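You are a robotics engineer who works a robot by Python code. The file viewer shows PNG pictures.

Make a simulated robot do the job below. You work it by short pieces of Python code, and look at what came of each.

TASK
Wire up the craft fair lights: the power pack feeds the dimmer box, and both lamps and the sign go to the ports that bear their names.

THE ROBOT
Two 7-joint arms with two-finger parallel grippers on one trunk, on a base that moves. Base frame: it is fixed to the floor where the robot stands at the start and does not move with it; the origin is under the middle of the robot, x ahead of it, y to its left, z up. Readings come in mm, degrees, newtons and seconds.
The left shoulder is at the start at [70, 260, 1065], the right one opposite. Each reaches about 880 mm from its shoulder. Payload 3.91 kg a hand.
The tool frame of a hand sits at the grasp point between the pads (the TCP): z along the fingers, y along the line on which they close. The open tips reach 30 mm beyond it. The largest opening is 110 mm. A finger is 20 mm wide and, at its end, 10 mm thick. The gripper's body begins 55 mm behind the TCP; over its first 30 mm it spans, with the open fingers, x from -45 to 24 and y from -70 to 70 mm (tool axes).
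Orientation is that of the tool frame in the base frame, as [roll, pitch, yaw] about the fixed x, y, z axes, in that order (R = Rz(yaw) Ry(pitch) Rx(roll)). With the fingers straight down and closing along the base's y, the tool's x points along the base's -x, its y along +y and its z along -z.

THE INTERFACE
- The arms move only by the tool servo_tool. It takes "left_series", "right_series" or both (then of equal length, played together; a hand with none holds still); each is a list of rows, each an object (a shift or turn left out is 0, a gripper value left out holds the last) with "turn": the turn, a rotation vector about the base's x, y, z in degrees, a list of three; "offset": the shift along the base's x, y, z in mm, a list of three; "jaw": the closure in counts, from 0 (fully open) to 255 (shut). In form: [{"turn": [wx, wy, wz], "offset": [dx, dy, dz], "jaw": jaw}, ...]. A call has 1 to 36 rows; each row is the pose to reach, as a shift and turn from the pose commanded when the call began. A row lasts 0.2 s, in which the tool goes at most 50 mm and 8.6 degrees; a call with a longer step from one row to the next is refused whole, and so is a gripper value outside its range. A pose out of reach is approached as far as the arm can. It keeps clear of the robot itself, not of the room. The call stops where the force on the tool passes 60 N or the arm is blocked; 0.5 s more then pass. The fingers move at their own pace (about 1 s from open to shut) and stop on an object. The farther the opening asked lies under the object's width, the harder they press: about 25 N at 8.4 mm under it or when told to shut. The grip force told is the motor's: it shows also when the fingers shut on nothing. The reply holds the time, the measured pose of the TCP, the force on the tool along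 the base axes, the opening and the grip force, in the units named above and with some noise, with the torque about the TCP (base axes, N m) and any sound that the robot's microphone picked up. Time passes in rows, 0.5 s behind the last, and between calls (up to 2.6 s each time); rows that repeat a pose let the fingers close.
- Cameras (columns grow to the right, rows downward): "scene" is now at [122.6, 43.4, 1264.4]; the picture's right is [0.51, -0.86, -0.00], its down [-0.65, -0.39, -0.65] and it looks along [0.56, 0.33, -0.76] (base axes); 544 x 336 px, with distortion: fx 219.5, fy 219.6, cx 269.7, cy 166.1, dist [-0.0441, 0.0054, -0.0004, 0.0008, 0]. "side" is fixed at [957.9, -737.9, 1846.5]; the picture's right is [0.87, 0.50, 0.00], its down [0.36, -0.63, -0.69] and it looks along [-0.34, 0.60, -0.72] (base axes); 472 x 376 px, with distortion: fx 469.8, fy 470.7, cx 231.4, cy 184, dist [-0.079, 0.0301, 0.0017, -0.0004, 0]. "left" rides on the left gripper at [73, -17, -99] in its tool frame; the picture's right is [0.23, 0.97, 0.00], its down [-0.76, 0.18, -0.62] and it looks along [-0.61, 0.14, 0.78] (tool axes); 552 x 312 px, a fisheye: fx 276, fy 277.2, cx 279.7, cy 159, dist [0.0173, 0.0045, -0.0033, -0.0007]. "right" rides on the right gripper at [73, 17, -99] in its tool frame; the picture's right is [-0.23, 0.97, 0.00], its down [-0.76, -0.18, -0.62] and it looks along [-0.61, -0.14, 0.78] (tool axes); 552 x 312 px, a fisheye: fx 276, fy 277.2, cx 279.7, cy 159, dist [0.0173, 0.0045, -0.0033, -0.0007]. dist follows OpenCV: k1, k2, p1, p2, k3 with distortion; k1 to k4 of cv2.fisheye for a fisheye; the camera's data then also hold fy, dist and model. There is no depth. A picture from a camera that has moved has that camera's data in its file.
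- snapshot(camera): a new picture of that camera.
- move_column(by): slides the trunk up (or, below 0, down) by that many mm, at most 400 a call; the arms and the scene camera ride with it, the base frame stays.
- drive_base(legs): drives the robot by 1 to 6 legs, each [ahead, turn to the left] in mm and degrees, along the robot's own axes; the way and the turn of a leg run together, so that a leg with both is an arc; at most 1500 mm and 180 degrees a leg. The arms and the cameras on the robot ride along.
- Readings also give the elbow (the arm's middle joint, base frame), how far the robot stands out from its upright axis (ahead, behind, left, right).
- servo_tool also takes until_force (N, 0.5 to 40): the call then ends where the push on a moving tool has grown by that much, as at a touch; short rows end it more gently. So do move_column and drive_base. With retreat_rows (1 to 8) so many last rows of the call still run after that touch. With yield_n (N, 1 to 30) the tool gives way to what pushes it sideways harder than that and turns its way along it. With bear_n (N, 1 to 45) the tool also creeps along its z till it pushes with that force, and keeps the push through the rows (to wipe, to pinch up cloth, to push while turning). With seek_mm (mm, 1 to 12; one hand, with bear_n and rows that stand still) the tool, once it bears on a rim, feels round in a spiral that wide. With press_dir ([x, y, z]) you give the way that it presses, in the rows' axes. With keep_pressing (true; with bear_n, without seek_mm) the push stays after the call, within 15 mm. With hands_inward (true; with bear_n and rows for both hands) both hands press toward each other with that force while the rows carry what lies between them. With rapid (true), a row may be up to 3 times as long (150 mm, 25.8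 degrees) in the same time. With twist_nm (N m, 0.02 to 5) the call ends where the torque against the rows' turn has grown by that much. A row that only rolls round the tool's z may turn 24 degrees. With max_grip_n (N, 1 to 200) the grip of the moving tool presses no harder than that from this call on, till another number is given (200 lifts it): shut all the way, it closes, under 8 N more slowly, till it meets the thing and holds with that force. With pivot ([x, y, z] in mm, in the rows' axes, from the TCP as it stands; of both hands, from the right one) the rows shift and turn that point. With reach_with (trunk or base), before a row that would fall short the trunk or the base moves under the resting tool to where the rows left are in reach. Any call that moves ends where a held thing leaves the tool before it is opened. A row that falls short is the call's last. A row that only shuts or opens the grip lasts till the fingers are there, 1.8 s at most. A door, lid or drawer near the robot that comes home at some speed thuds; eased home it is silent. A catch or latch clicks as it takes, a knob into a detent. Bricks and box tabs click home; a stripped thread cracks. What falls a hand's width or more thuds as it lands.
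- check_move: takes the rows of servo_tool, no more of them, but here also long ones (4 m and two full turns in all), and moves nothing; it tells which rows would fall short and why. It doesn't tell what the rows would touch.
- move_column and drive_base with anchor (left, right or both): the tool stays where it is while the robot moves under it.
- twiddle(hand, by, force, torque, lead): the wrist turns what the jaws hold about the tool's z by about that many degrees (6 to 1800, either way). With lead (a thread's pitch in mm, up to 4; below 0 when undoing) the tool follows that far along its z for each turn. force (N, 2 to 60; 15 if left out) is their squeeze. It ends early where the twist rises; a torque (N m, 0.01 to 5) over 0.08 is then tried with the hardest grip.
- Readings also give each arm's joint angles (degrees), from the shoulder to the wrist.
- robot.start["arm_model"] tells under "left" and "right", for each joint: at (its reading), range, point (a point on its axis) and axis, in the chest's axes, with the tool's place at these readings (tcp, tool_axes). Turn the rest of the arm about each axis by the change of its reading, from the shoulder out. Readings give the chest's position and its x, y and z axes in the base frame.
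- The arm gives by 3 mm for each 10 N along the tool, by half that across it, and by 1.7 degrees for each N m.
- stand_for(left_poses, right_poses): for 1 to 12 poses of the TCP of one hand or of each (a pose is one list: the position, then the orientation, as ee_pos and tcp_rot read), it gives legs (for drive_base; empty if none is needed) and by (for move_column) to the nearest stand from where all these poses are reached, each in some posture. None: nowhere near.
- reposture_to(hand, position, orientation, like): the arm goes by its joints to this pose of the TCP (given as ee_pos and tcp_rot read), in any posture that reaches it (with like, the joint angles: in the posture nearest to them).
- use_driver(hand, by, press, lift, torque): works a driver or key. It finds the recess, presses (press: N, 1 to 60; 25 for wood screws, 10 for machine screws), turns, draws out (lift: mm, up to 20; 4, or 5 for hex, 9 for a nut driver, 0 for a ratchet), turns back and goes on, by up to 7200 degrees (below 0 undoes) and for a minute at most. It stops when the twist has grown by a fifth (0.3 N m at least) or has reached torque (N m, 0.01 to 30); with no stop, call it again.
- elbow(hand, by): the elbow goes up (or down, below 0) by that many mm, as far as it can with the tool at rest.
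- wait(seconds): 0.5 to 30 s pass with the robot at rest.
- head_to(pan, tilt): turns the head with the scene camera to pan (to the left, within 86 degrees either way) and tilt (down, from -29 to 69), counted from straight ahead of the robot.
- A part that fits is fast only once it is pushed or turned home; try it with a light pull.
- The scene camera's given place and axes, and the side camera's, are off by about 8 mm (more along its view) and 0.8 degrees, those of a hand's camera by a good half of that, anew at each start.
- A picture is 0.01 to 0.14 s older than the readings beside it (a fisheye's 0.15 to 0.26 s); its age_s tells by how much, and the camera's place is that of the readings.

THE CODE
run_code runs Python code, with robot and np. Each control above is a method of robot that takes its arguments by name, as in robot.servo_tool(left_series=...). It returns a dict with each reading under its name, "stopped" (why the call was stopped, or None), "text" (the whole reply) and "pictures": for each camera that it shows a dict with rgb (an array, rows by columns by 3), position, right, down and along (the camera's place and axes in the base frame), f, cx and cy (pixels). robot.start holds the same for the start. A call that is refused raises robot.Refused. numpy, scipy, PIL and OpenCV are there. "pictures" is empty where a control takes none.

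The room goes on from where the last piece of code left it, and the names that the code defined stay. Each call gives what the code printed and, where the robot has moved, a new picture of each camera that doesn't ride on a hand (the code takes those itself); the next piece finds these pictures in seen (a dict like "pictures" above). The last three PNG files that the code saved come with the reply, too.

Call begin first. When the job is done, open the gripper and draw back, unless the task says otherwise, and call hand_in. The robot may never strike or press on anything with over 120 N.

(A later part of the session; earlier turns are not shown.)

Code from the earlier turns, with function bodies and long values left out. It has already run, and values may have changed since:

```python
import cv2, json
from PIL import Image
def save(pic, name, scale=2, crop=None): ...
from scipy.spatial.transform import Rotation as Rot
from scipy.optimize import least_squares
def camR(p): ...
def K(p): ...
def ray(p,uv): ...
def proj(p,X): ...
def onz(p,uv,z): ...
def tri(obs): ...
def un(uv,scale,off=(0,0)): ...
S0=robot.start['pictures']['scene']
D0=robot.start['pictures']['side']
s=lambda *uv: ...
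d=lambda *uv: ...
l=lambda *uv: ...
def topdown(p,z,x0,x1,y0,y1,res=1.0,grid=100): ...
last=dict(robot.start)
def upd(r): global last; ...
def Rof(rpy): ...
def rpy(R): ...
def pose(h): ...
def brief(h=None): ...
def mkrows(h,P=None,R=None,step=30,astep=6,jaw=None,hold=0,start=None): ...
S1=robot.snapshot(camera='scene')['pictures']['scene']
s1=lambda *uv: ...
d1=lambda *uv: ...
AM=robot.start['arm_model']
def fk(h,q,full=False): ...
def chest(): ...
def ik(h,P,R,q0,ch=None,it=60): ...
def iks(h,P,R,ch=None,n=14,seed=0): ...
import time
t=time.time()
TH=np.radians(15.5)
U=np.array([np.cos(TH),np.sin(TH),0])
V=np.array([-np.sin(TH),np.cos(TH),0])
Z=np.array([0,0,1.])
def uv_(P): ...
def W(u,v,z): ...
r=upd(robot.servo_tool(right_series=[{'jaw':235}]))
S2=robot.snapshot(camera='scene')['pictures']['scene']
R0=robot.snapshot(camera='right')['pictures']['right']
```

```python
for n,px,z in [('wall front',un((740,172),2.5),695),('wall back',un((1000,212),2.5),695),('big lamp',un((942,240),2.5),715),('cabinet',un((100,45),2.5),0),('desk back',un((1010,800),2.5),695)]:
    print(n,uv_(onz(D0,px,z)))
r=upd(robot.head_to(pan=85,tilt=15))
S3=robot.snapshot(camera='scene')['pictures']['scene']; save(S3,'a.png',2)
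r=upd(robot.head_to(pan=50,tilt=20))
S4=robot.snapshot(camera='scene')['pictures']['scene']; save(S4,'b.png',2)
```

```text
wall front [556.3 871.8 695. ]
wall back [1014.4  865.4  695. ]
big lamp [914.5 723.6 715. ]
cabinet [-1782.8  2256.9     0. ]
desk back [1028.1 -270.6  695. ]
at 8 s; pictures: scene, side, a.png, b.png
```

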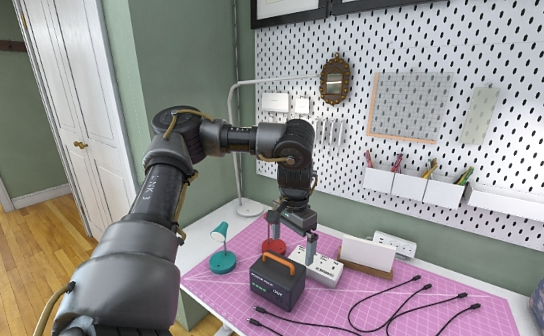

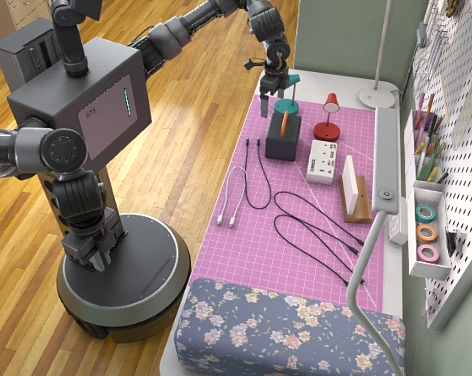

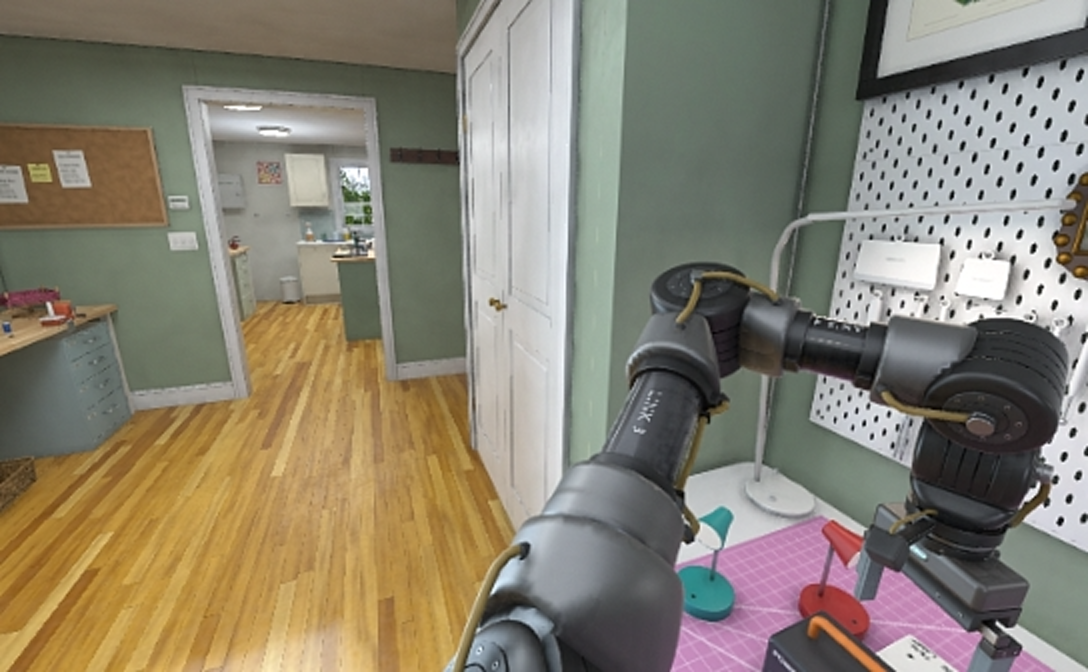

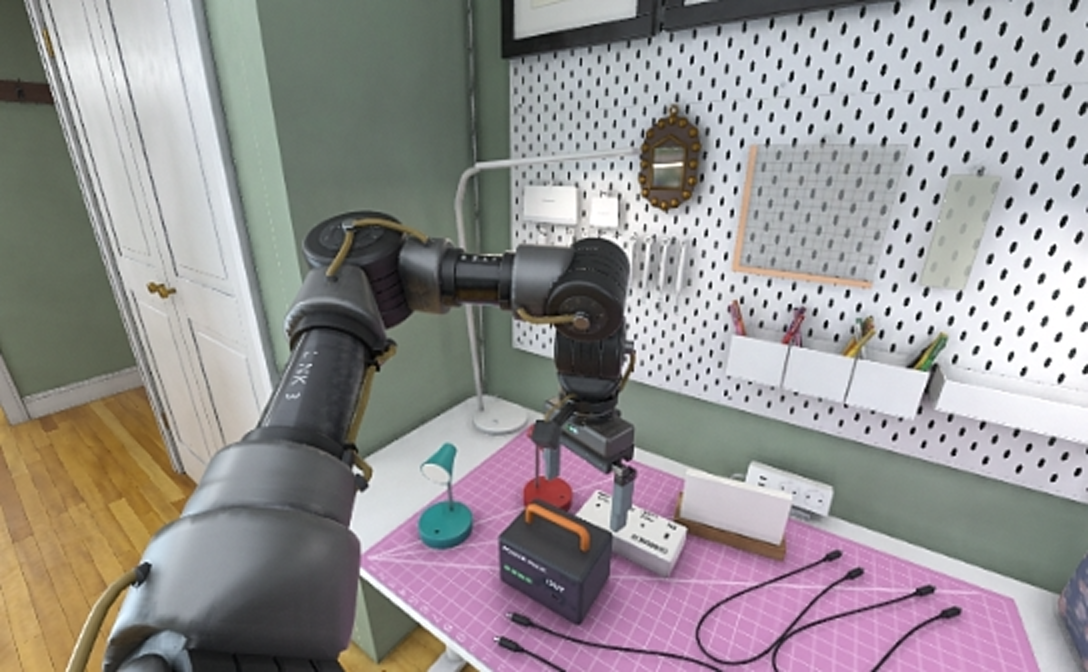

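```python
def base(): 
    x,y,h=last['robot x, y, heading']; return np.array([x,y,0.]),h
tgt=W(80,270,0); p,h=base(); dv=tgt-p; a=np.degrees(np.arctan2(dv[1],dv[0]))
print(a,np.linalg.norm(dv))
r=upd(robot.drive_base(legs=[[0,float(a-h)],[float(np.linalg.norm(dv)),0],[0,float(15.5-a)]]))
print(r['text'])
r=upd(robot.head_to(pan=0,tilt=48))
S5=robot.snapshot(camera='scene')['pictures']['scene']; save(S5,'a.png',2.5)
```

```text
88.78748444772879 280.52210555682666
time: 17.3
left_ee_pos: [331.5, 790.6, 946.1]
left_tcp_rot: [180.0, 0.0, -164.1]
left_force: [-0.7, -0.1, 0.6]
left_ft_torque: [-0.04, 0.02, 0.03]
left_opening: 110.1
left_finger_force: 0.0
left_joint angles: [132.4, 53.3, -122.1, 113.2, -83.9, 23.3, 144.1]
left_elbow: [108.0, 879.9, 1217.7]
right_ee_pos: [540.3, 23.6, 1055.9]
right_tcp_rot: [-179.9, -0.1, -164.0]
right_force: [0.0, -0.8, 0.8]
right_ft_torque: [-0.04, -0.03, 0.01]
right_opening: 9.3
right_finger_force: 0.0
right_joint angles: [-22.9, 139.5, 34.8, 109.5, -73.4, 42.0, 141.1]
right_elbow: [342.9, -137.2, 1333.0]
trunk travel left (down, up): [-575.0, 365.0]
robot x, y, heading: [7.8, 277.4, 16.1]
stands out: [508.0, 284.0, 629.0, 575.0]
chest position: [6.6, 279.5, 1064.7]
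chest axes: [[0.9612, 0.2758, -0.0001], [-0.2758, 0.9612, -0.0005], [0.0, 0.0005, 1.0]]
head pan, tilt: [50.0, 20.1]
at 19 s; pictures: scene, side, a.png
```

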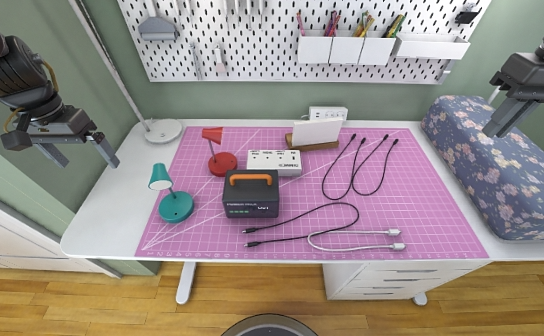

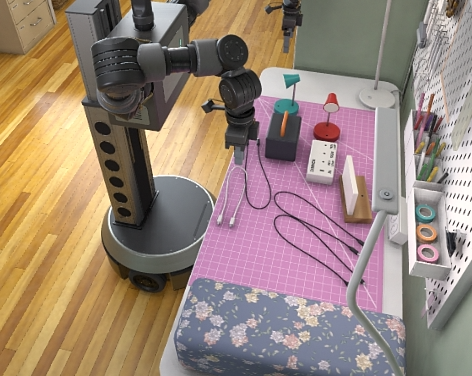

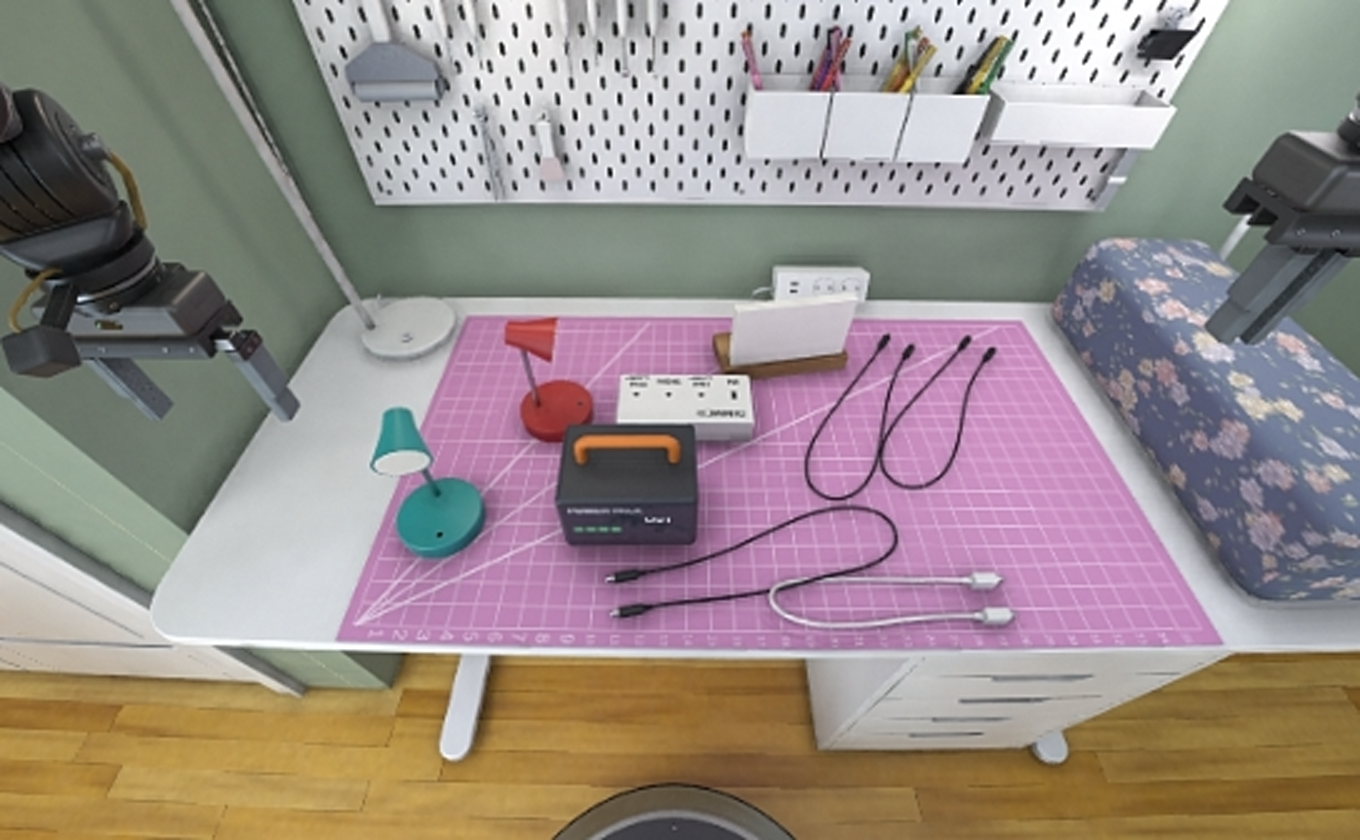

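```python
def Rt(az,t):
    a=np.radians(az); t=np.radians(t); d=np.cos(a)*U+np.sin(a)*V
    x=-np.cos(t)*d-np.sin(t)*Z; z=np.sin(t)*d-np.cos(t)*Z
    return np.array([x,np.cross(z,x),z]).T
def chk(h,P,R): 
    return robot.check_move(**{h+'_series':mkrows(h,P,R,step=80,astep=15)})['text']
def go(h,P=None,R=None,step=30,astep=6,jaw=None,hold=1,check=True,quiet=False,**kw):
    rows=mkrows(h,P,R,step,astep,jaw,hold)
    if check:
        t=robot.check_move(**{h+'_series':rows})['text']
        if 'fall short' in t and 'would fall short' in t: raise Exception(t)
    r=upd(robot.servo_tool(**{h+'_series':rows},**kw))
    if not quiet: print(h,'uvz',uv_(pose(h)[0]),'F',np.array(r[h+'_force']),'open',r[h+'_opening'],'q',np.array(r[h+'_joint angles']).round().astype(int),'stop',r['stopped'])
    if r['stopped'] and 'until_force' not in kw: raise Exception(r['text'])
    return r
PICS=[]
def snap(h,tag=''):
    p=robot.snapshot(camera=h)['pictures'][h]; p['tag']=tag; p['cam']=h
    if h in('left','right'): p['tcp']=pose(h); p['opening']=last[h+'_opening']
    PICS.append(p); return p
s5=lambda *uv:(S5,un(uv,2.5))
for n,a,b in [('IN',s5(734,396),l(612,427)),('RED',s5(701,395),l(685,425)),('SIGN',s5(668,395),l(759,422)),('TEAL',s5(636,395),l(832,419)),('teal',s5(439,535),l(1212,89)),('red',s5(580,403),d(507,301))]:
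    X,e=tri([a,b]); print(n,uv_(X),e)
for P,R in [(W(500,-40,800),Rt(0,0)),(W(450,200,820),Rt(0,0)),(W(700,150,850),Rt(0,0)),(W(700,100,880),Rt(30,0))]:
    print(uv_(P),chk('right',P,R))
```

```text
IN [843.3 179.4 616. ] [1.7, 1.7]
RED [819.1 238.6 643.5] [4.7, 4.7]
SIGN [732.2 288.3 738. ] [5.7, 5.7]
TEAL [703.5 326.3 769.1] [5.3, 5.3]
teal [525.1 541.1 722. ] [3.6, 3.6]
red [736.1 408.  718.9] [5.2, 5.2]
[500. -40. 800.] every row is in reach
[450. 200. 820.] right hand would fall short: row 3, 4, 5, 6 (row 3: joint 7 at its end (1 is at the shoulder); short by 63.0 mm and 0.0 degrees; another posture of the arm reaches the last pose; with reach_with the robot looks for a place from which the rows are in reach)
[700. 150. 850.] right hand would fall short: row 3, 4, 5 (row 3: joint 2, 5 at its end (1 is at the shoulder); short by 48.0 mm and 0.0 degrees; another posture of the arm reaches the last pose; with reach_with the robot looks for a place from which the rows are in reach)
[700. 100. 880.] right hand would fall short: row 3, 4, 5 (row 3: joint 2, 5 at its end (1 is at the shoulder); short by 23.0 mm and 2.0 degrees; another posture of the arm reaches the last pose; with reach_with the robot looks for a place from which the rows are in reach)
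at 19 s; pictures: scene, side
```

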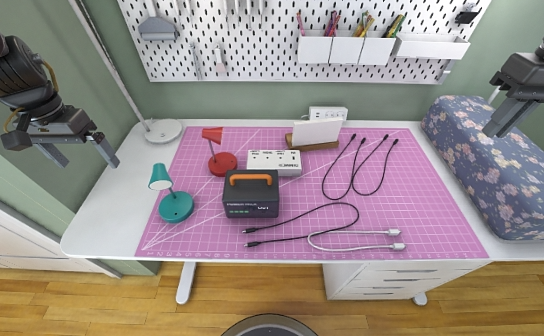

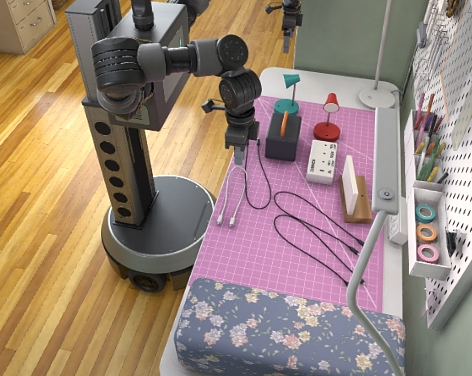

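```python
c,C=chest()
for dz in (0,150):
  print('dz',dz)
  for h,P,R,n in [('right',W(500,-40,800),Rt(0,0),'white'),('right',W(450,200,820),Rt(0,0),'pack'),('right',W(700,150,850),Rt(0,0),'dim'),('right',W(470,325,725),Rt(90,45),'pickA lowcam'),('right',W(470,325,725),Rt(-90,-45),'pickA topcam'),('right',W(720,280,770),Rt(0,45),'ins lowcam'),('right',W(720,280,770),Rt(180,-45),'ins topcam')]:
    print(n)
    for o in iks(h,P,R,(c+dz*Z,C),n=10)[:4]: print('   ',o[0].round().astype(int),round(o[1]),uv_(o[2][3]))
```

```text
dz 0
white
    [ 108   48 -116  128  -73    2  169] 3 [ 422.7 -250.7 1135.1]
    [-57 142  37 129 -51   3 170] 2 [ 427.5 -210.  1212.2]
pack
    [ 111    6 -111  128  -63    5 -150] 16 [ 511.8   -2.7 1189.8]
dim
pickA lowcam
    [ 56  21 -77 115 -54 -22  72] 29 [461.7 -95.1 868.3]
    [ 71  21 -99 116 -35 -19  77] 28 [497.5 -96.6 942.5]
pickA topcam
    [  58   21  -79  115  -52  -22 -107] 29 [466.3 -96.8 876.6]
    [  90   13 -128  116   -8  -17  -95] 19 [ 528.3  -50.2 1046.6]
ins lowcam
    [ 46   1 -49  88 -28 -88  77] 24 [439.   28.4 815.4]
    [ 48   0 -47  86 -44 -87  92] 23 [447.4  32.4 825.7]
    [ 44  -3 -61  86  46 -87  16] 20 [427.   54.2 805.6]
    [ 102  -11 -130   84  -54  -29 -172] 0 [ 516.5  104.4 1119.4]
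ins topcam
    [ 46   1 -49  88 -33 -88 -98] 24 [441.1  29.3 817.9]
    [ 49   0 -47  85 -50 -87 -82] 23 [451.4  34.1 831. ]
    [ 84   0 -98  80 -72 -49 -13] 12 [ 528.6   44.1 1019.2]
    [ 37 -20 -41  78  79 -69 143] 3 [380.2 159.4 800.8]
dz 150
white
    [  78   47 -106  114  -70  -18  156] 14 [ 426.9 -246.9 1147.1]
pack
    [  89    4 -120  117  -63  -14 -160] 12 [ 532.6    9.3 1193.8]
dim
    [  85    7 -103   57  -76    3  142] 8 [ 530.7   -2.7 1173.3]
    [  40   -8  -16   73   12 -113    7] 2 [415.8  68.4 947.1]
    [  40  -12   -2   72  -19 -114   27] 1 [412.5  87.2 948.9]
pickA lowcam
    [ 27  14 -55  92 -56 -27  31] 28 [338.8 -60.  890.4]
pickA topcam
    [  41   19  -80   94  -39  -19 -137] 35 [399.8 -87.1 941.8]
ins lowcam
    [ 53   4 -82  70 -21 -66 102] 27 [459.2  13.2 989.8]
    [ 45   4 -73  71  -3 -68  77] 27 [429.1  15.8 953.8]
    [ 32  -5 -55  69  30 -62  28] 18 [368.3  68.6 907.7]
ins topcam
    [ 54   4 -83  70 -22 -65 -77] 27 [461.   13.6 992.3]
    [ 48   4 -76  71 -10 -67 -94] 27 [440.6  12.8 966.4]
    [  43    3  -71   71    2  -68 -110] 26 [421.6  18.9 946.2]
    [ 62   2 -95  68 -35 -60 -53] 25 [ 487.5   28.2 1035.5]
at 19 s; pictures: none, as the robot has not moved
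```

```python
r=upd(robot.move_column(by=150)); brief()
P=W(560,0,1020); R=Rt(180,-45)
sols=iks('right',P,R,n=14)
for o in sols: print('   ',o[0].round().astype(int),round(o[1]),uv_(o[2][3]))
def repost(h,P,R,like):
    r=upd(robot.reposture_to(hand=h,position=[float(v) for v in P],orientation=rpy(R),like=[float(v) for v in like]))
    print(h,'uvz',uv_(pose(h)[0]),'q',np.array(r[h+'_joint angles']).round().astype(int),'elbow',uv_(r[h+'_elbow']),'stop',r['stopped']); return r
```

```text
left pos [ 332.7  791.6 1096.6] rot [ 180.     0.  -163.9] F [ 0.2  0.3 -0.2] T [0.04, -0.03, -0.01] open 110.1 gf 0.0 
   q [132.4, 53.4, -122.2, 113.2, -83.8, 23.3, 144.1] elb [108.2, 874.1, 1369.3] stopped None
right pos [ 541.3   24.1 1204.5] rot [ 179.9    0.  -163.9] F [ 0.1  0.6 -0.2] T [0.01, 0.0, 0.02] open 9.3 gf 0.1 
   q [-22.9, 139.6, 34.7, 109.4, -73.2, 42.0, 141.1] elb [344.5, -131.7, 1478.2] stopped None
at 21 s; pictures: scene, side
```

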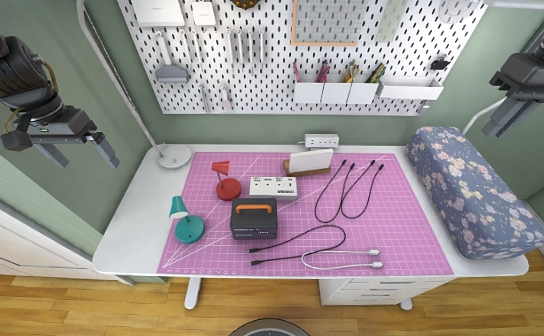

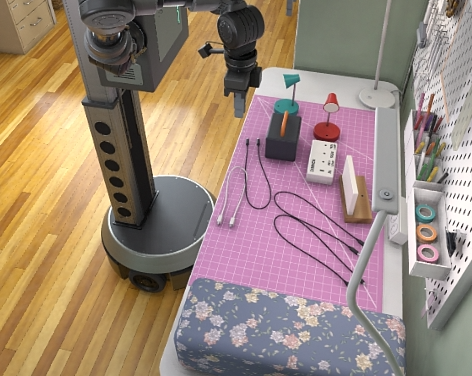

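```python
for P,R in [(W(680,60,950),Rt(180,-45)),(W(620,100,950),Rt(-150,-45)),(W(560,-40,820),Rt(180,-45))]:
    print(uv_(P))
    for o in iks('right',P,R,n=14): print('   ',o[0].round().astype(int),round(o[1]),uv_(o[2][3]))
```

```text
[680.  60. 950.]
    [  91   34 -105  114  -67  -49  -14] 17 [ 486.2 -173.1 1215. ]
    [  24   -7    9  116  -47  -96 -143] 16 [333.5  53.9 883.6]
    [ 36  21 -48 115  66 -97 166] 6 [ 382.9 -103.4  934.1]
[620. 100. 950.]
    [ 71  45 -78 125 -57 -42 -60] 19 [ 428.6 -237.1 1126.6]
    [  20   -1  -16  125   53 -107  121] 8 [312.6  25.6 870.5]
[560. -40. 820.]
    [  -2   32   -9  124  -38  -66 -114] 20 [ 174.7 -189.6  891.6]
    [   5   46  -28  124  -27  -65 -104] 20 [ 208.1 -253.4  945.5]
    [ 24  57 -58 124 -15 -64 -93] 20 [ 261.7 -295.1 1014.7]
    [ 35  60 -73 124 -10 -64 -89] 20 [ 286.9 -302.7 1043.8]
    [ 86 -19 135 123  63 -71 -16] 4 [ 513.9  116.1 1166.1]
at 21 s; pictures: none, as the robot has not moved
```

```python
r=repost('right',W(640,40,1000),Rt(-170,-45),[75,42,-90,120,-55,-50,-40])
r=upd(robot.servo_tool(right_series=[{'jaw':0}]))
p=snap('right','ov'); save(p,'a.png',2.5)
```

```text
right uvz [641.1  41.2 999.2] q [ 92  44 -96 127 -68 -44 -24] elbow [ 447.5 -231.7 1225.8] stop None
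at 27 s; pictures: scene, side, a.png
```

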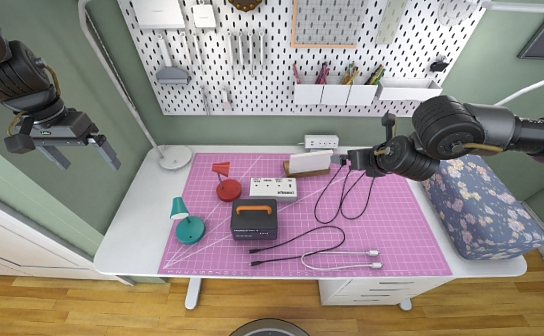

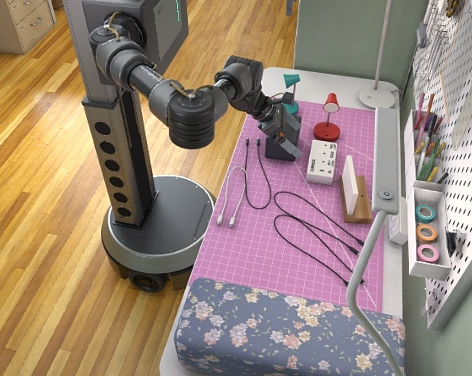

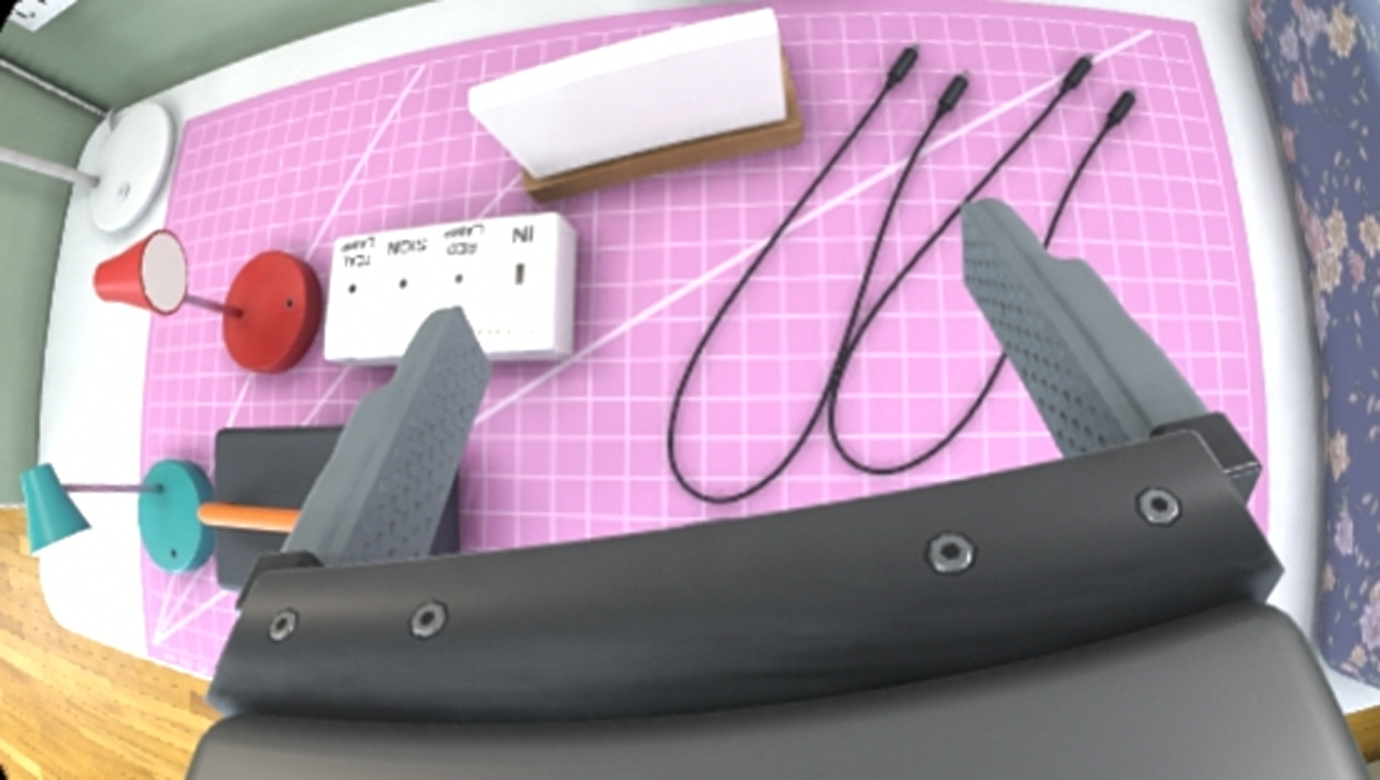

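```python
go('right',W(830,110,935),Rt(-160,-48),hold=2); p=snap('right','sign'); save(p,'a.png',2.5)
go('right',W(700,230,880),Rt(-160,-40),hold=2); p=snap('right','dimmer'); save(p,'b.png',2.5)
go('right',W(740,-40,860),Rt(-180,-45),hold=2); p=snap('right','mid')
go('right',W(850,-90,770),Rt(-190,-50),hold=2); p=snap('right','far'); save(p,'c.png',2.5)
```

```text
right uvz [828.  109.8 937. ] F [-0.8 -0.1 -0.2] open 109.6 q [ 81  28 -95  78 -34 -26 -73] stop None
right uvz [701.4 229.5 879. ] F [ 0.3 -0.3 -0.6] open 109.6 q [ 76  17 -95  92 -51 -44 -50] stop None
right uvz [741.4 -41.3 858.3] F [ 0.5 -0.2 -0.2] open 109.6 q [ 73  46 -99  94 -30 -42 -62] stop None
right uvz [846.9 -88.7 771.3] F [-0.1 -0.3 -0.2] open 109.6 q [  65   29 -100   52  -12  -28  -70] stop None
at 36 s; pictures: scene, side, a.png, b.png, c.png
```

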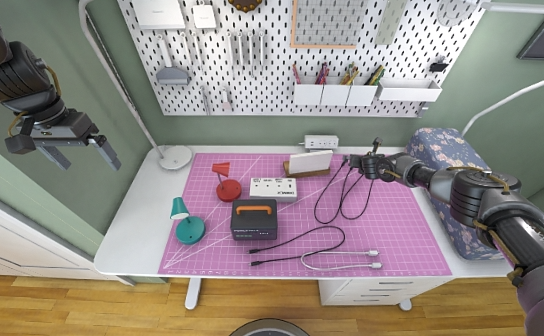

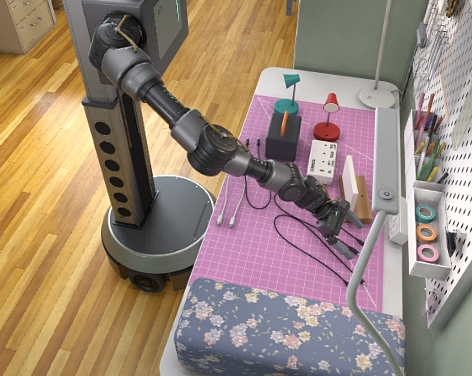

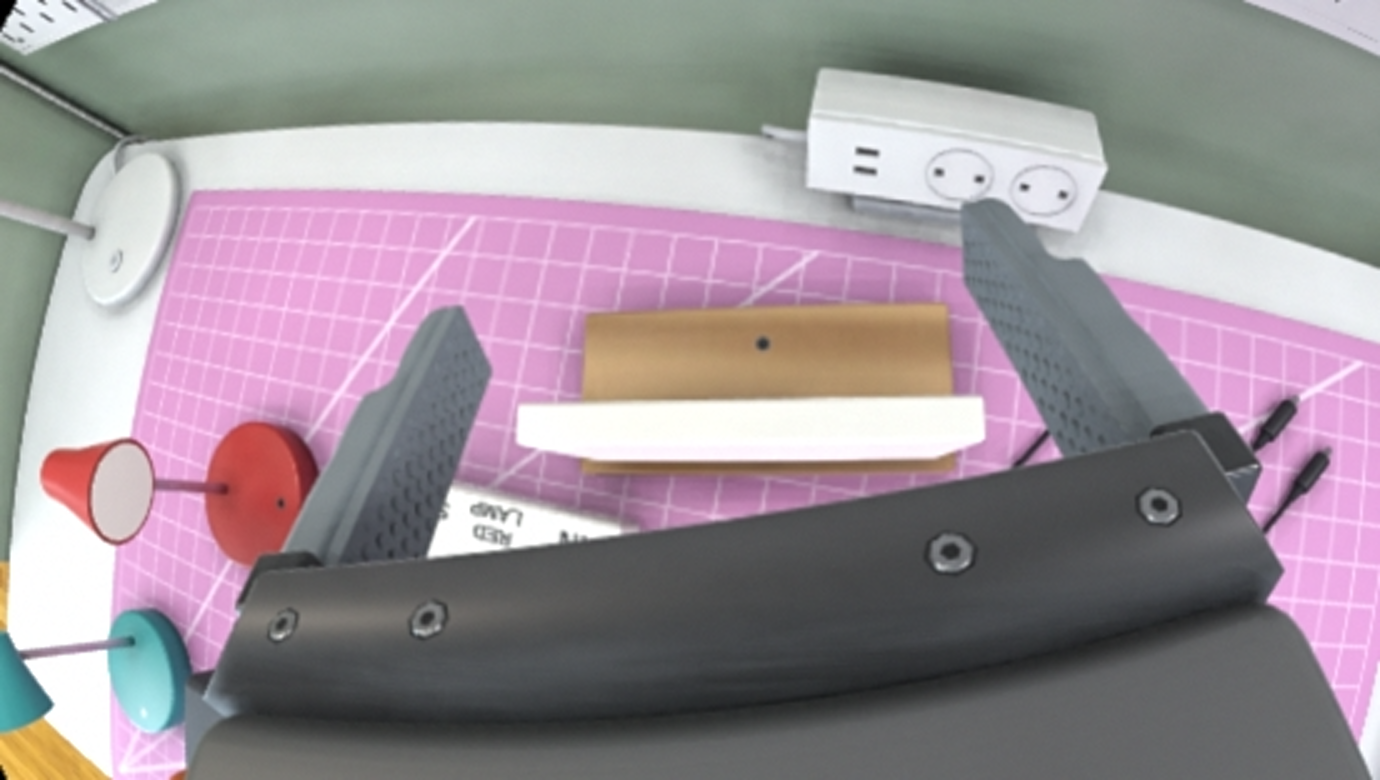

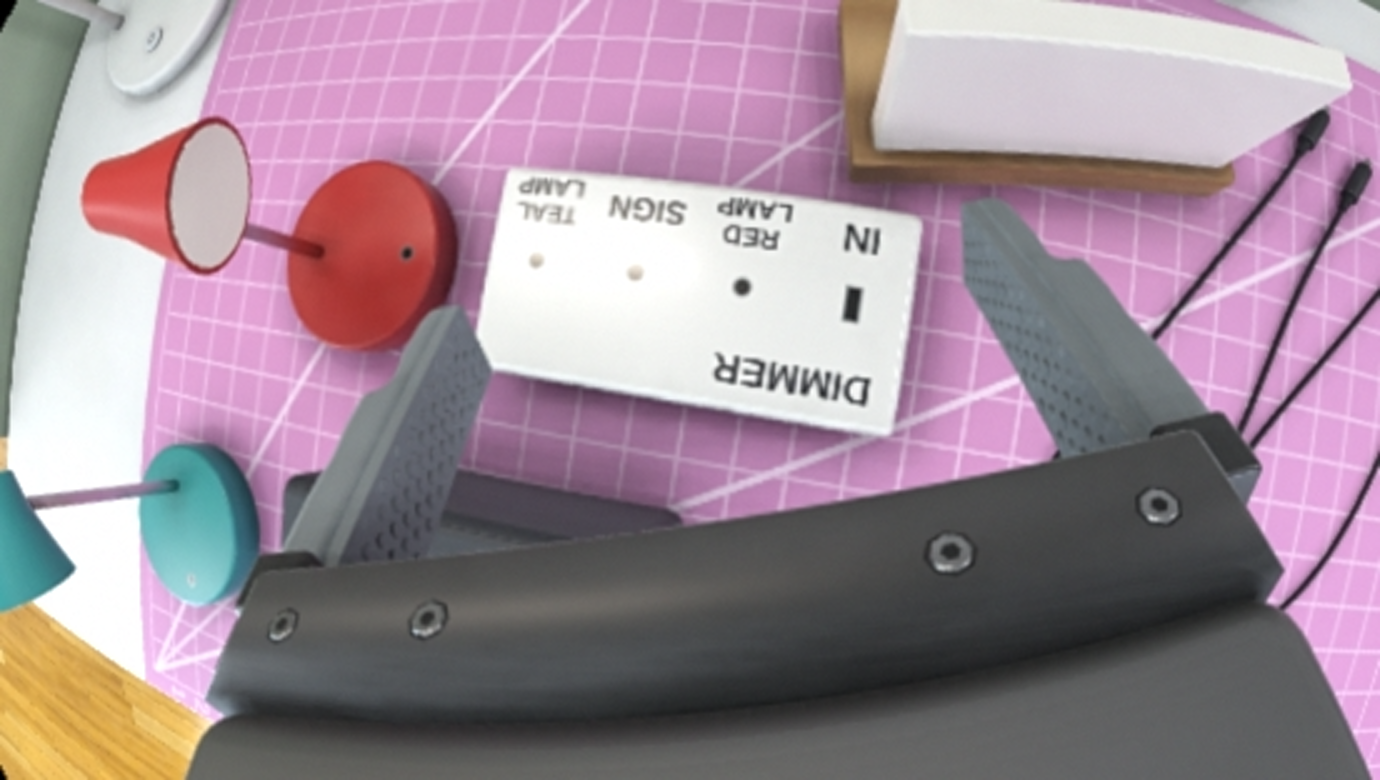

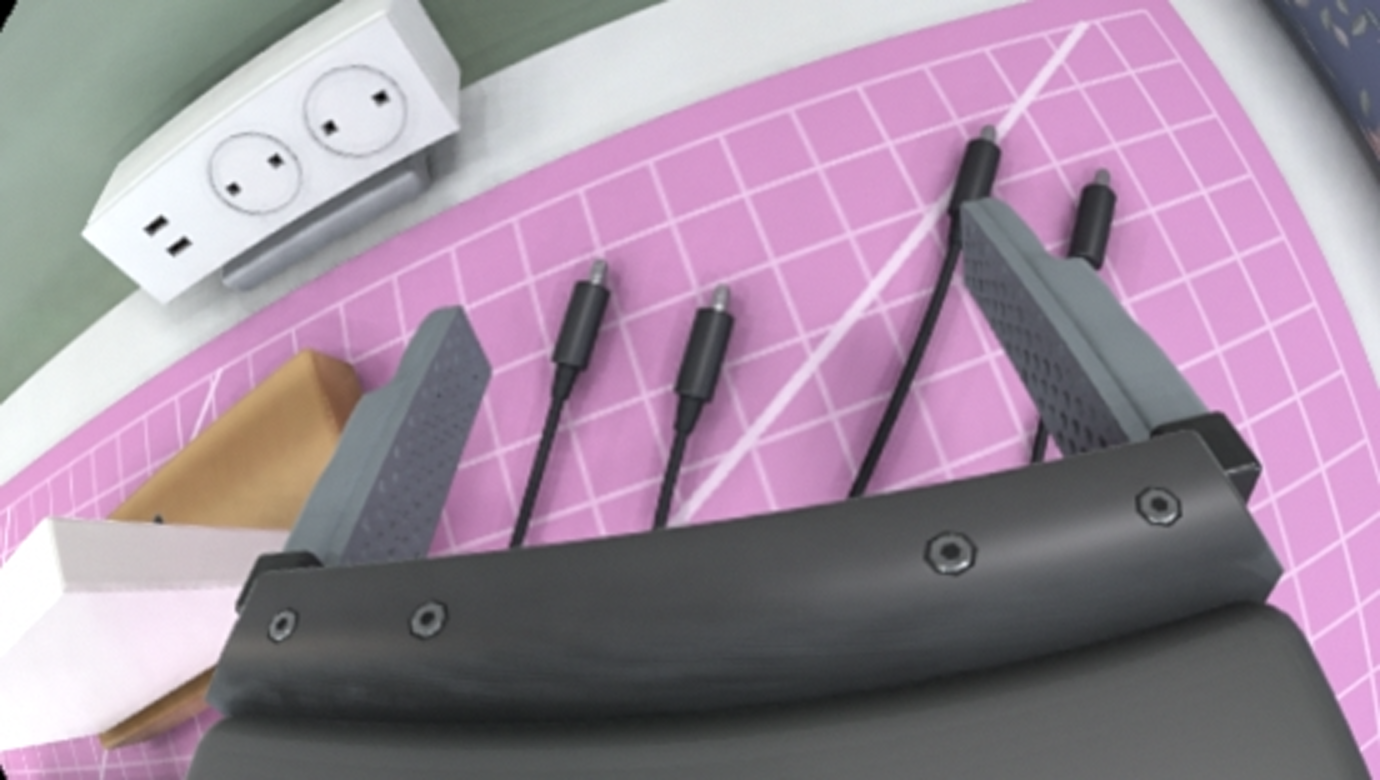

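```python
go('right',W(680,-60,850),Rt(-150,-40),hold=2); p=snap('right','mid2')
go('right',W(500,-30,790),Rt(-120,-40),hold=2); p=snap('right','white'); save(p,'a.png',2.5)
go('right',W(480,150,820),Rt(-90,-45),hold=2); p=snap('right','cross'); save(p,'b.png',2.5)
go('right',W(440,300,780),Rt(-90,-45),hold=2); p=snap('right','near'); save(p,'c.png',2.5)
```

```text
right uvz [680.3 -58.8 849.8] F [ 0.9 -0.1  0.6] open 109.6 q [  78   57 -108   98  -22  -15  -89] stop None
right uvz [500.  -31.7 789.1] F [ 0.2  0.5 -0.5] open 109.6 q [  67   67 -116  114  -10   -8 -122] stop None
right uvz [480.5 151.1 821.5] F [0.2 0.  0. ] open 109.6 q [  73   45 -115  116  -20   -4 -124] stop None
right uvz [440.5 297.  776.6] F [ 0.2  0.3 -0.3] open 109.6 q [  64   23 -113  110  -17  -20 -118] stop None
at 44 s; pictures: scene, side, a.png, b.png, c.png
```

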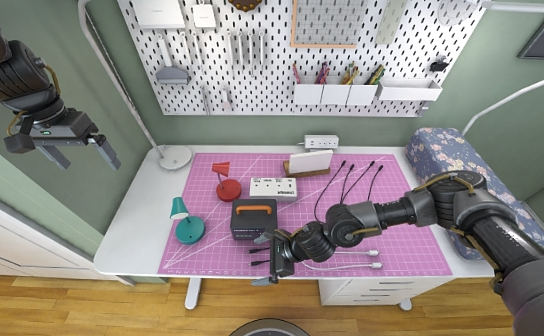

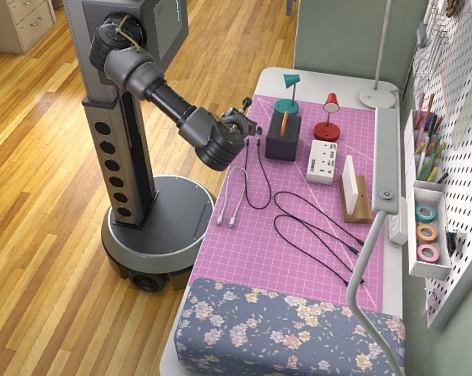

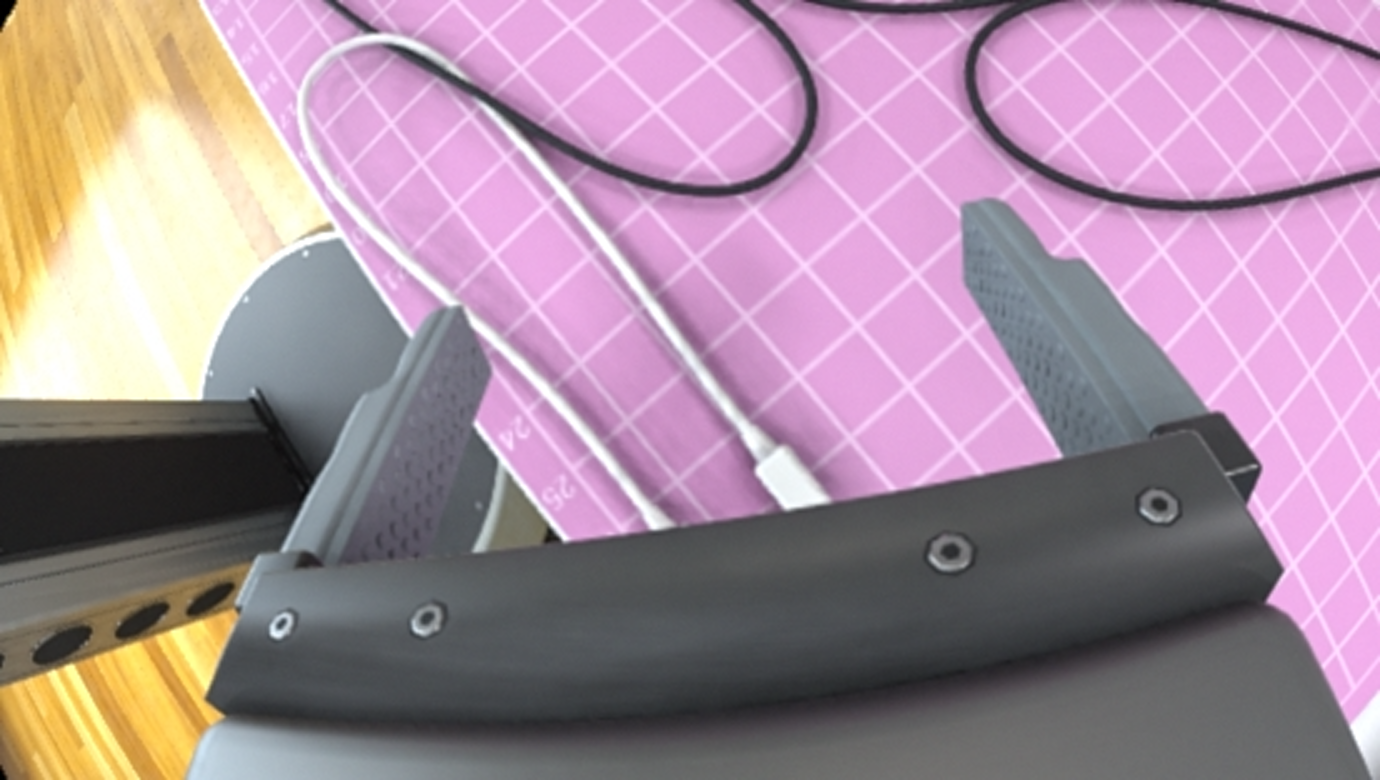

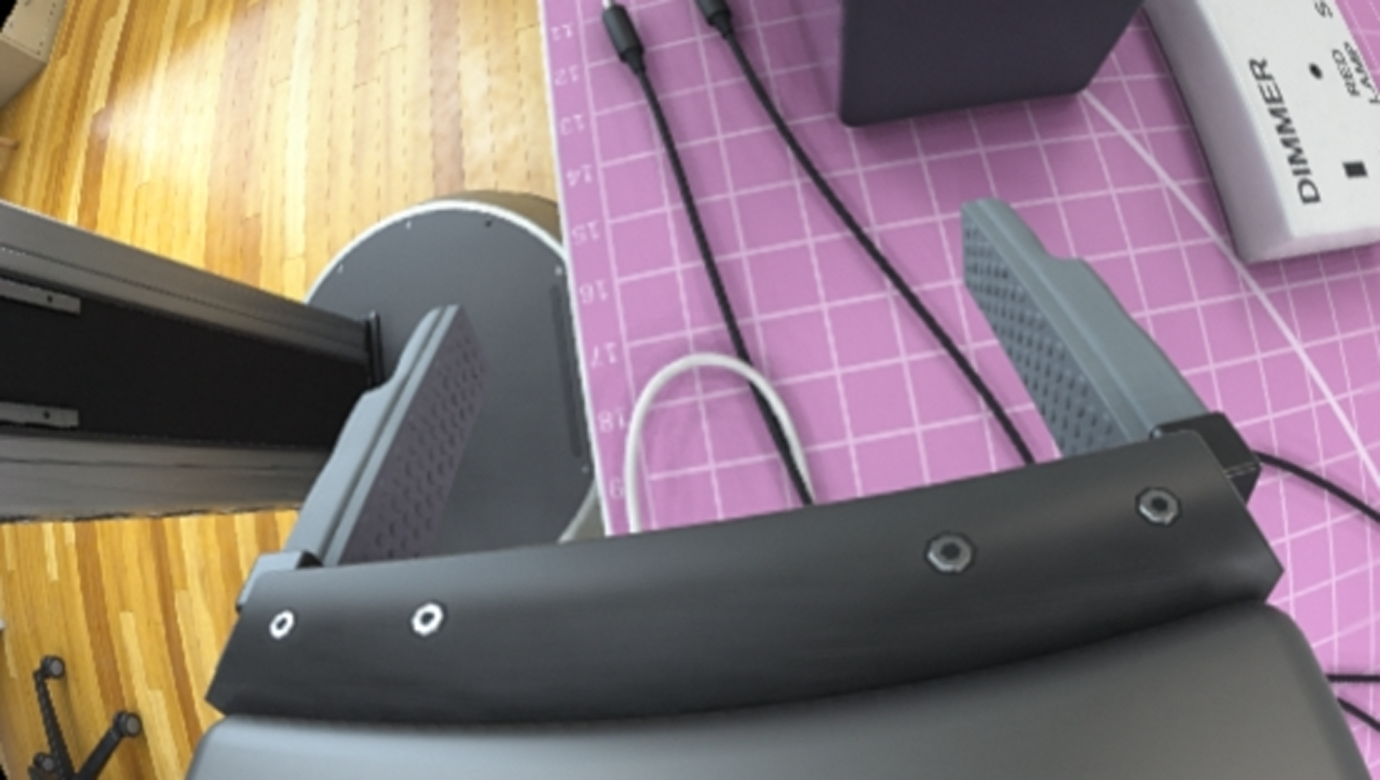

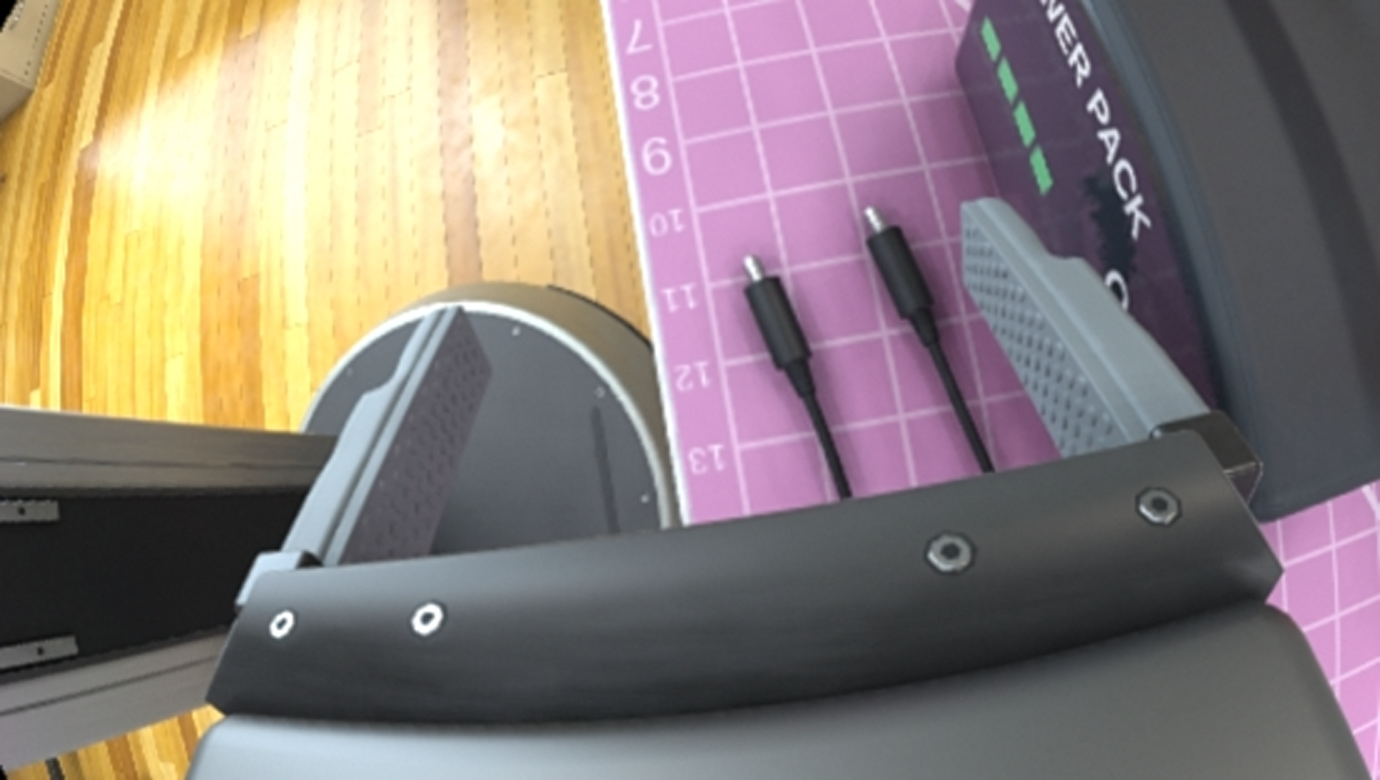

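```python
np.set_printoptions(precision=2, suppress=True, linewidth=160)
def rect(p,z,u0,u1,v0,v1,res=1.0):
    us=np.arange(u1,u0,-res); vs=np.arange(v1,v0,-res)
    A,B=np.meshgrid(us,vs,indexing='ij')
    P=A.reshape(-1,1)*U+B.reshape(-1,1)*V+z*Z
    uv=proj(p,P).astype(np.float32)
    c=(P-p['position'])@camR(p).T
    uv[c[:,2]<0.3*np.linalg.norm(c,axis=1)]=-10
    uv=uv.reshape(A.shape+(2,))
    return cv2.remap(p['rgb'],uv[...,0],uv[...,1],cv2.INTER_CUBIC)
def crosses(p,z=697):
    im=rect(p,z,390,1000,-340,640).astype(np.float32)
    R_,G_,B_=im[...,0],im[...,1],im[...,2]
    pink=((R_-G_>8)&(B_-G_>4)&(R_>120)).astype(np.uint8)
    pink=cv2.morphologyEx(pink,cv2.MORPH_CLOSE,np.ones((3,3)))
    pink=cv2.erode(pink,np.ones((15,15)))
    g=G_/(cv2.GaussianBlur(G_,(0,0),8)+1)
    hv=-cv2.Sobel(cv2.GaussianBlur(g,(0,0),sigmaX=1.5,sigmaY=5),cv2.CV_32F,2,0,ksize=3)
    hh=-cv2.Sobel(cv2.GaussianBlur(g,(0,0),sigmaX=5,sigmaY=1.5),cv2.CV_32F,0,2,ksize=3)
    sc=np.minimum(hv,hh)*pink
    mx=cv2.dilate(sc,np.ones((15,15)))
    out=[]
    for r_,c_ in zip(*np.where((sc==mx)&(sc>0.015))):
        if min(r_,c_)<3 or r_>sc.shape[0]-4 or c_>sc.shape[1]-4: continue
        a,b,c=hv[r_,c_-1:c_+2]; dc=0.5*(a-c)/(a-2*b+c)
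        a,b,c=hh[r_-1:r_+2,c_]; dr=0.5*(a-c)/(a-2*b+c)
        if abs(dc)>1 or abs(dr)>1: continue
        P=W(1000-r_-dr,640-c_-dc,z)
        if np.linalg.norm(P-p['position'])>520: continue
        out.append(np.r_[uv_(P)[:2],proj(p,P)])
    return np.array(out)
for p in PICS:
    p['X']=crosses(p); X=p['X']
    res=[]
    for k in (0,1):
        ps=np.arange(22,30,0.02); ph=np.exp(2j*np.pi*(X[:,k][None]-[700,100][k])/ps[:,None]).mean(1); i=np.argmax(abs(ph))
        res+= [ps[i],abs(ph[i]),np.angle(ph[i])/2/np.pi*ps[i]]
    print(p['tag'],len(X),np.array(res))
Image.fromarray(rect(PICS[0],697,390,1000,-340,640)).save('a.png')
```

```text
ov 125 [25.32  0.84 -5.62 24.98  0.8  11.09]
sign 64 [24.88  0.88 -3.46 24.92  0.93 -9.18]
dimmer 107 [ 24.98   0.85  -9.02  24.9    0.89 -10.15]
mid 95 [24.96  0.9  -5.41 24.86  0.9   8.08]
far 52 [24.7   0.97 -2.95 24.72  0.96  7.08]
mid2 134 [25.1   0.91 -6.33 24.78  0.99  9.68]
white 73 [24.88  0.93 -8.89 24.6   0.99  8.47]
cross 45 [ 24.96   1.   -11.6   24.72   0.99 -10.13]
near 20 [24.92  0.83  9.36 24.26  0.81 -5.86]
at 44 s; pictures: a.png
```

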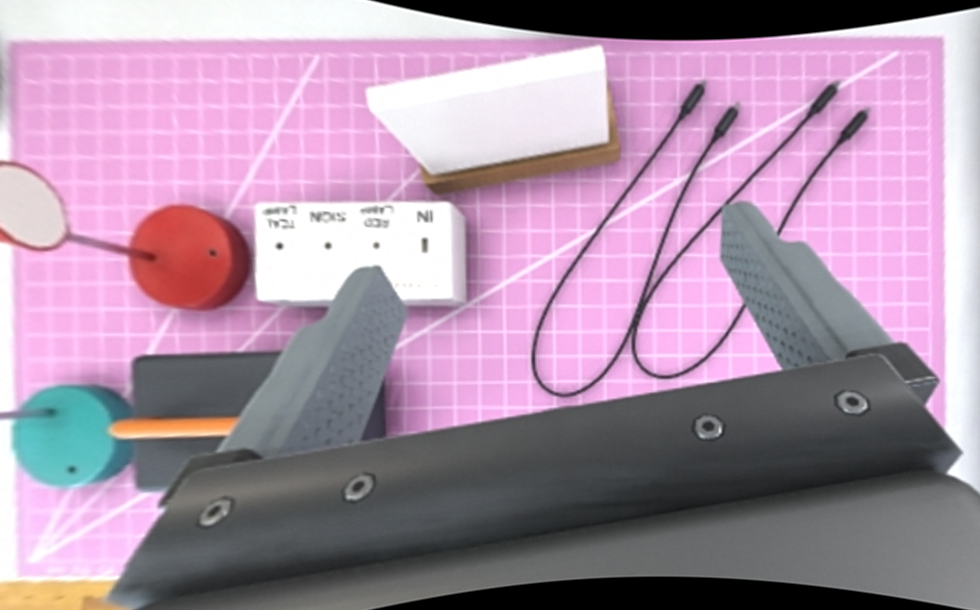

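```python
CAL={'right':np.zeros(6),'left':np.zeros(6),'scene':np.zeros(6),'side':np.zeros(6)}
def corr(p,c=None):
    c=CAL[p['cam']] if c is None else c
    M=camR(p); q=dict(p)
    q['position']=np.array(p['position'])+M.T@c[:3]
    M2=Rot.from_rotvec(c[3:],degrees=True).as_matrix().T@M
    q['right'],q['down'],q['along']=M2
    return q
def matP(m,ij):
    a=np.radians(m[2]); uu=np.cos(a)*U+np.sin(a)*V; vv=np.cross(Z,uu)
    return W(m[0],m[1],m[3])+ij[:,:1]*m[4]*uu+ij[:,1:]*m[5]*vv
def assoc(p,m,c=None):
    P=onz(corr(p,c),p['X'][:,2:],m[3])-W(m[0],m[1],m[3])
    a=np.radians(m[2]); uu=np.cos(a)*U+np.sin(a)*V; vv=np.cross(Z,uu)
    f=np.c_[P@uu/m[4],P@vv/m[5]]; ij=np.round(f)
    return ij,np.linalg.norm(f-ij,axis=1)*25
def calib(pics,m,cams=('right',),thr=(9,6,3,2),fixmat=False):
    x=np.r_[m,np.concatenate([CAL[h] for h in cams])]
    for th in thr:
        cs=lambda x,p: x[6+6*cams.index(p['cam']):12+6*cams.index(p['cam'])]
        A=[assoc(p,x[:6],cs(x,p)) for p in pics]
        def f(x):
            o=[((proj(corr(p,cs(x,p)),matP(x[:6],ij))-p['X'][:,2:])[e<th]).ravel() for p,(ij,e) in zip(pics,A)]
            return np.concatenate(o+[x[6:]/np.tile([5,5,5,.5,.5,.5],len(cams)),(x[:6]-m)*(1000 if fixmat else 0)])
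        s_=least_squares(f,x,loss='soft_l1',f_scale=0.5); x=s_.x
    print(x)
    for p in pics:
        ij,e=assoc(p,x[:6],cs(x,p)); d=(onz(corr(p,cs(x,p)),p['X'][:,2:],x[3])-matP(x[:6],ij))[e<3]
        print(p['tag'],len(e),len(d),np.median(d,0)[:2],d.std(0)[:2])
    return x
x=calib(PICS,np.array([694,112,0.3,695,25.2,25.2]))
```

```text
[688.72 112.64   0.67 697.45  25.24  25.23  -4.44   0.97  -4.53  -0.55   0.32  -0.17]
ov 125 106 [0.23 0.37] [0.45 0.51]
sign 64 61 [0.3  0.72] [0.24 0.39]
dimmer 107 98 [-0.25  0.24] [0.3  0.74]
mid 95 86 [-0.17 -0.78] [0.26 0.3 ]
far 52 51 [ 0.05 -0.16] [0.26 0.37]
mid2 134 127 [-0.17  0.14] [0.22 0.39]
white 73 70 [0.22 0.23] [0.33 0.39]
cross 45 45 [ 0.89 -0.25] [0.9  0.26]
near 20 17 [-0.21 -2.04] [0.19 0.39]
at 44 s; pictures: none, as the robot has not moved
```

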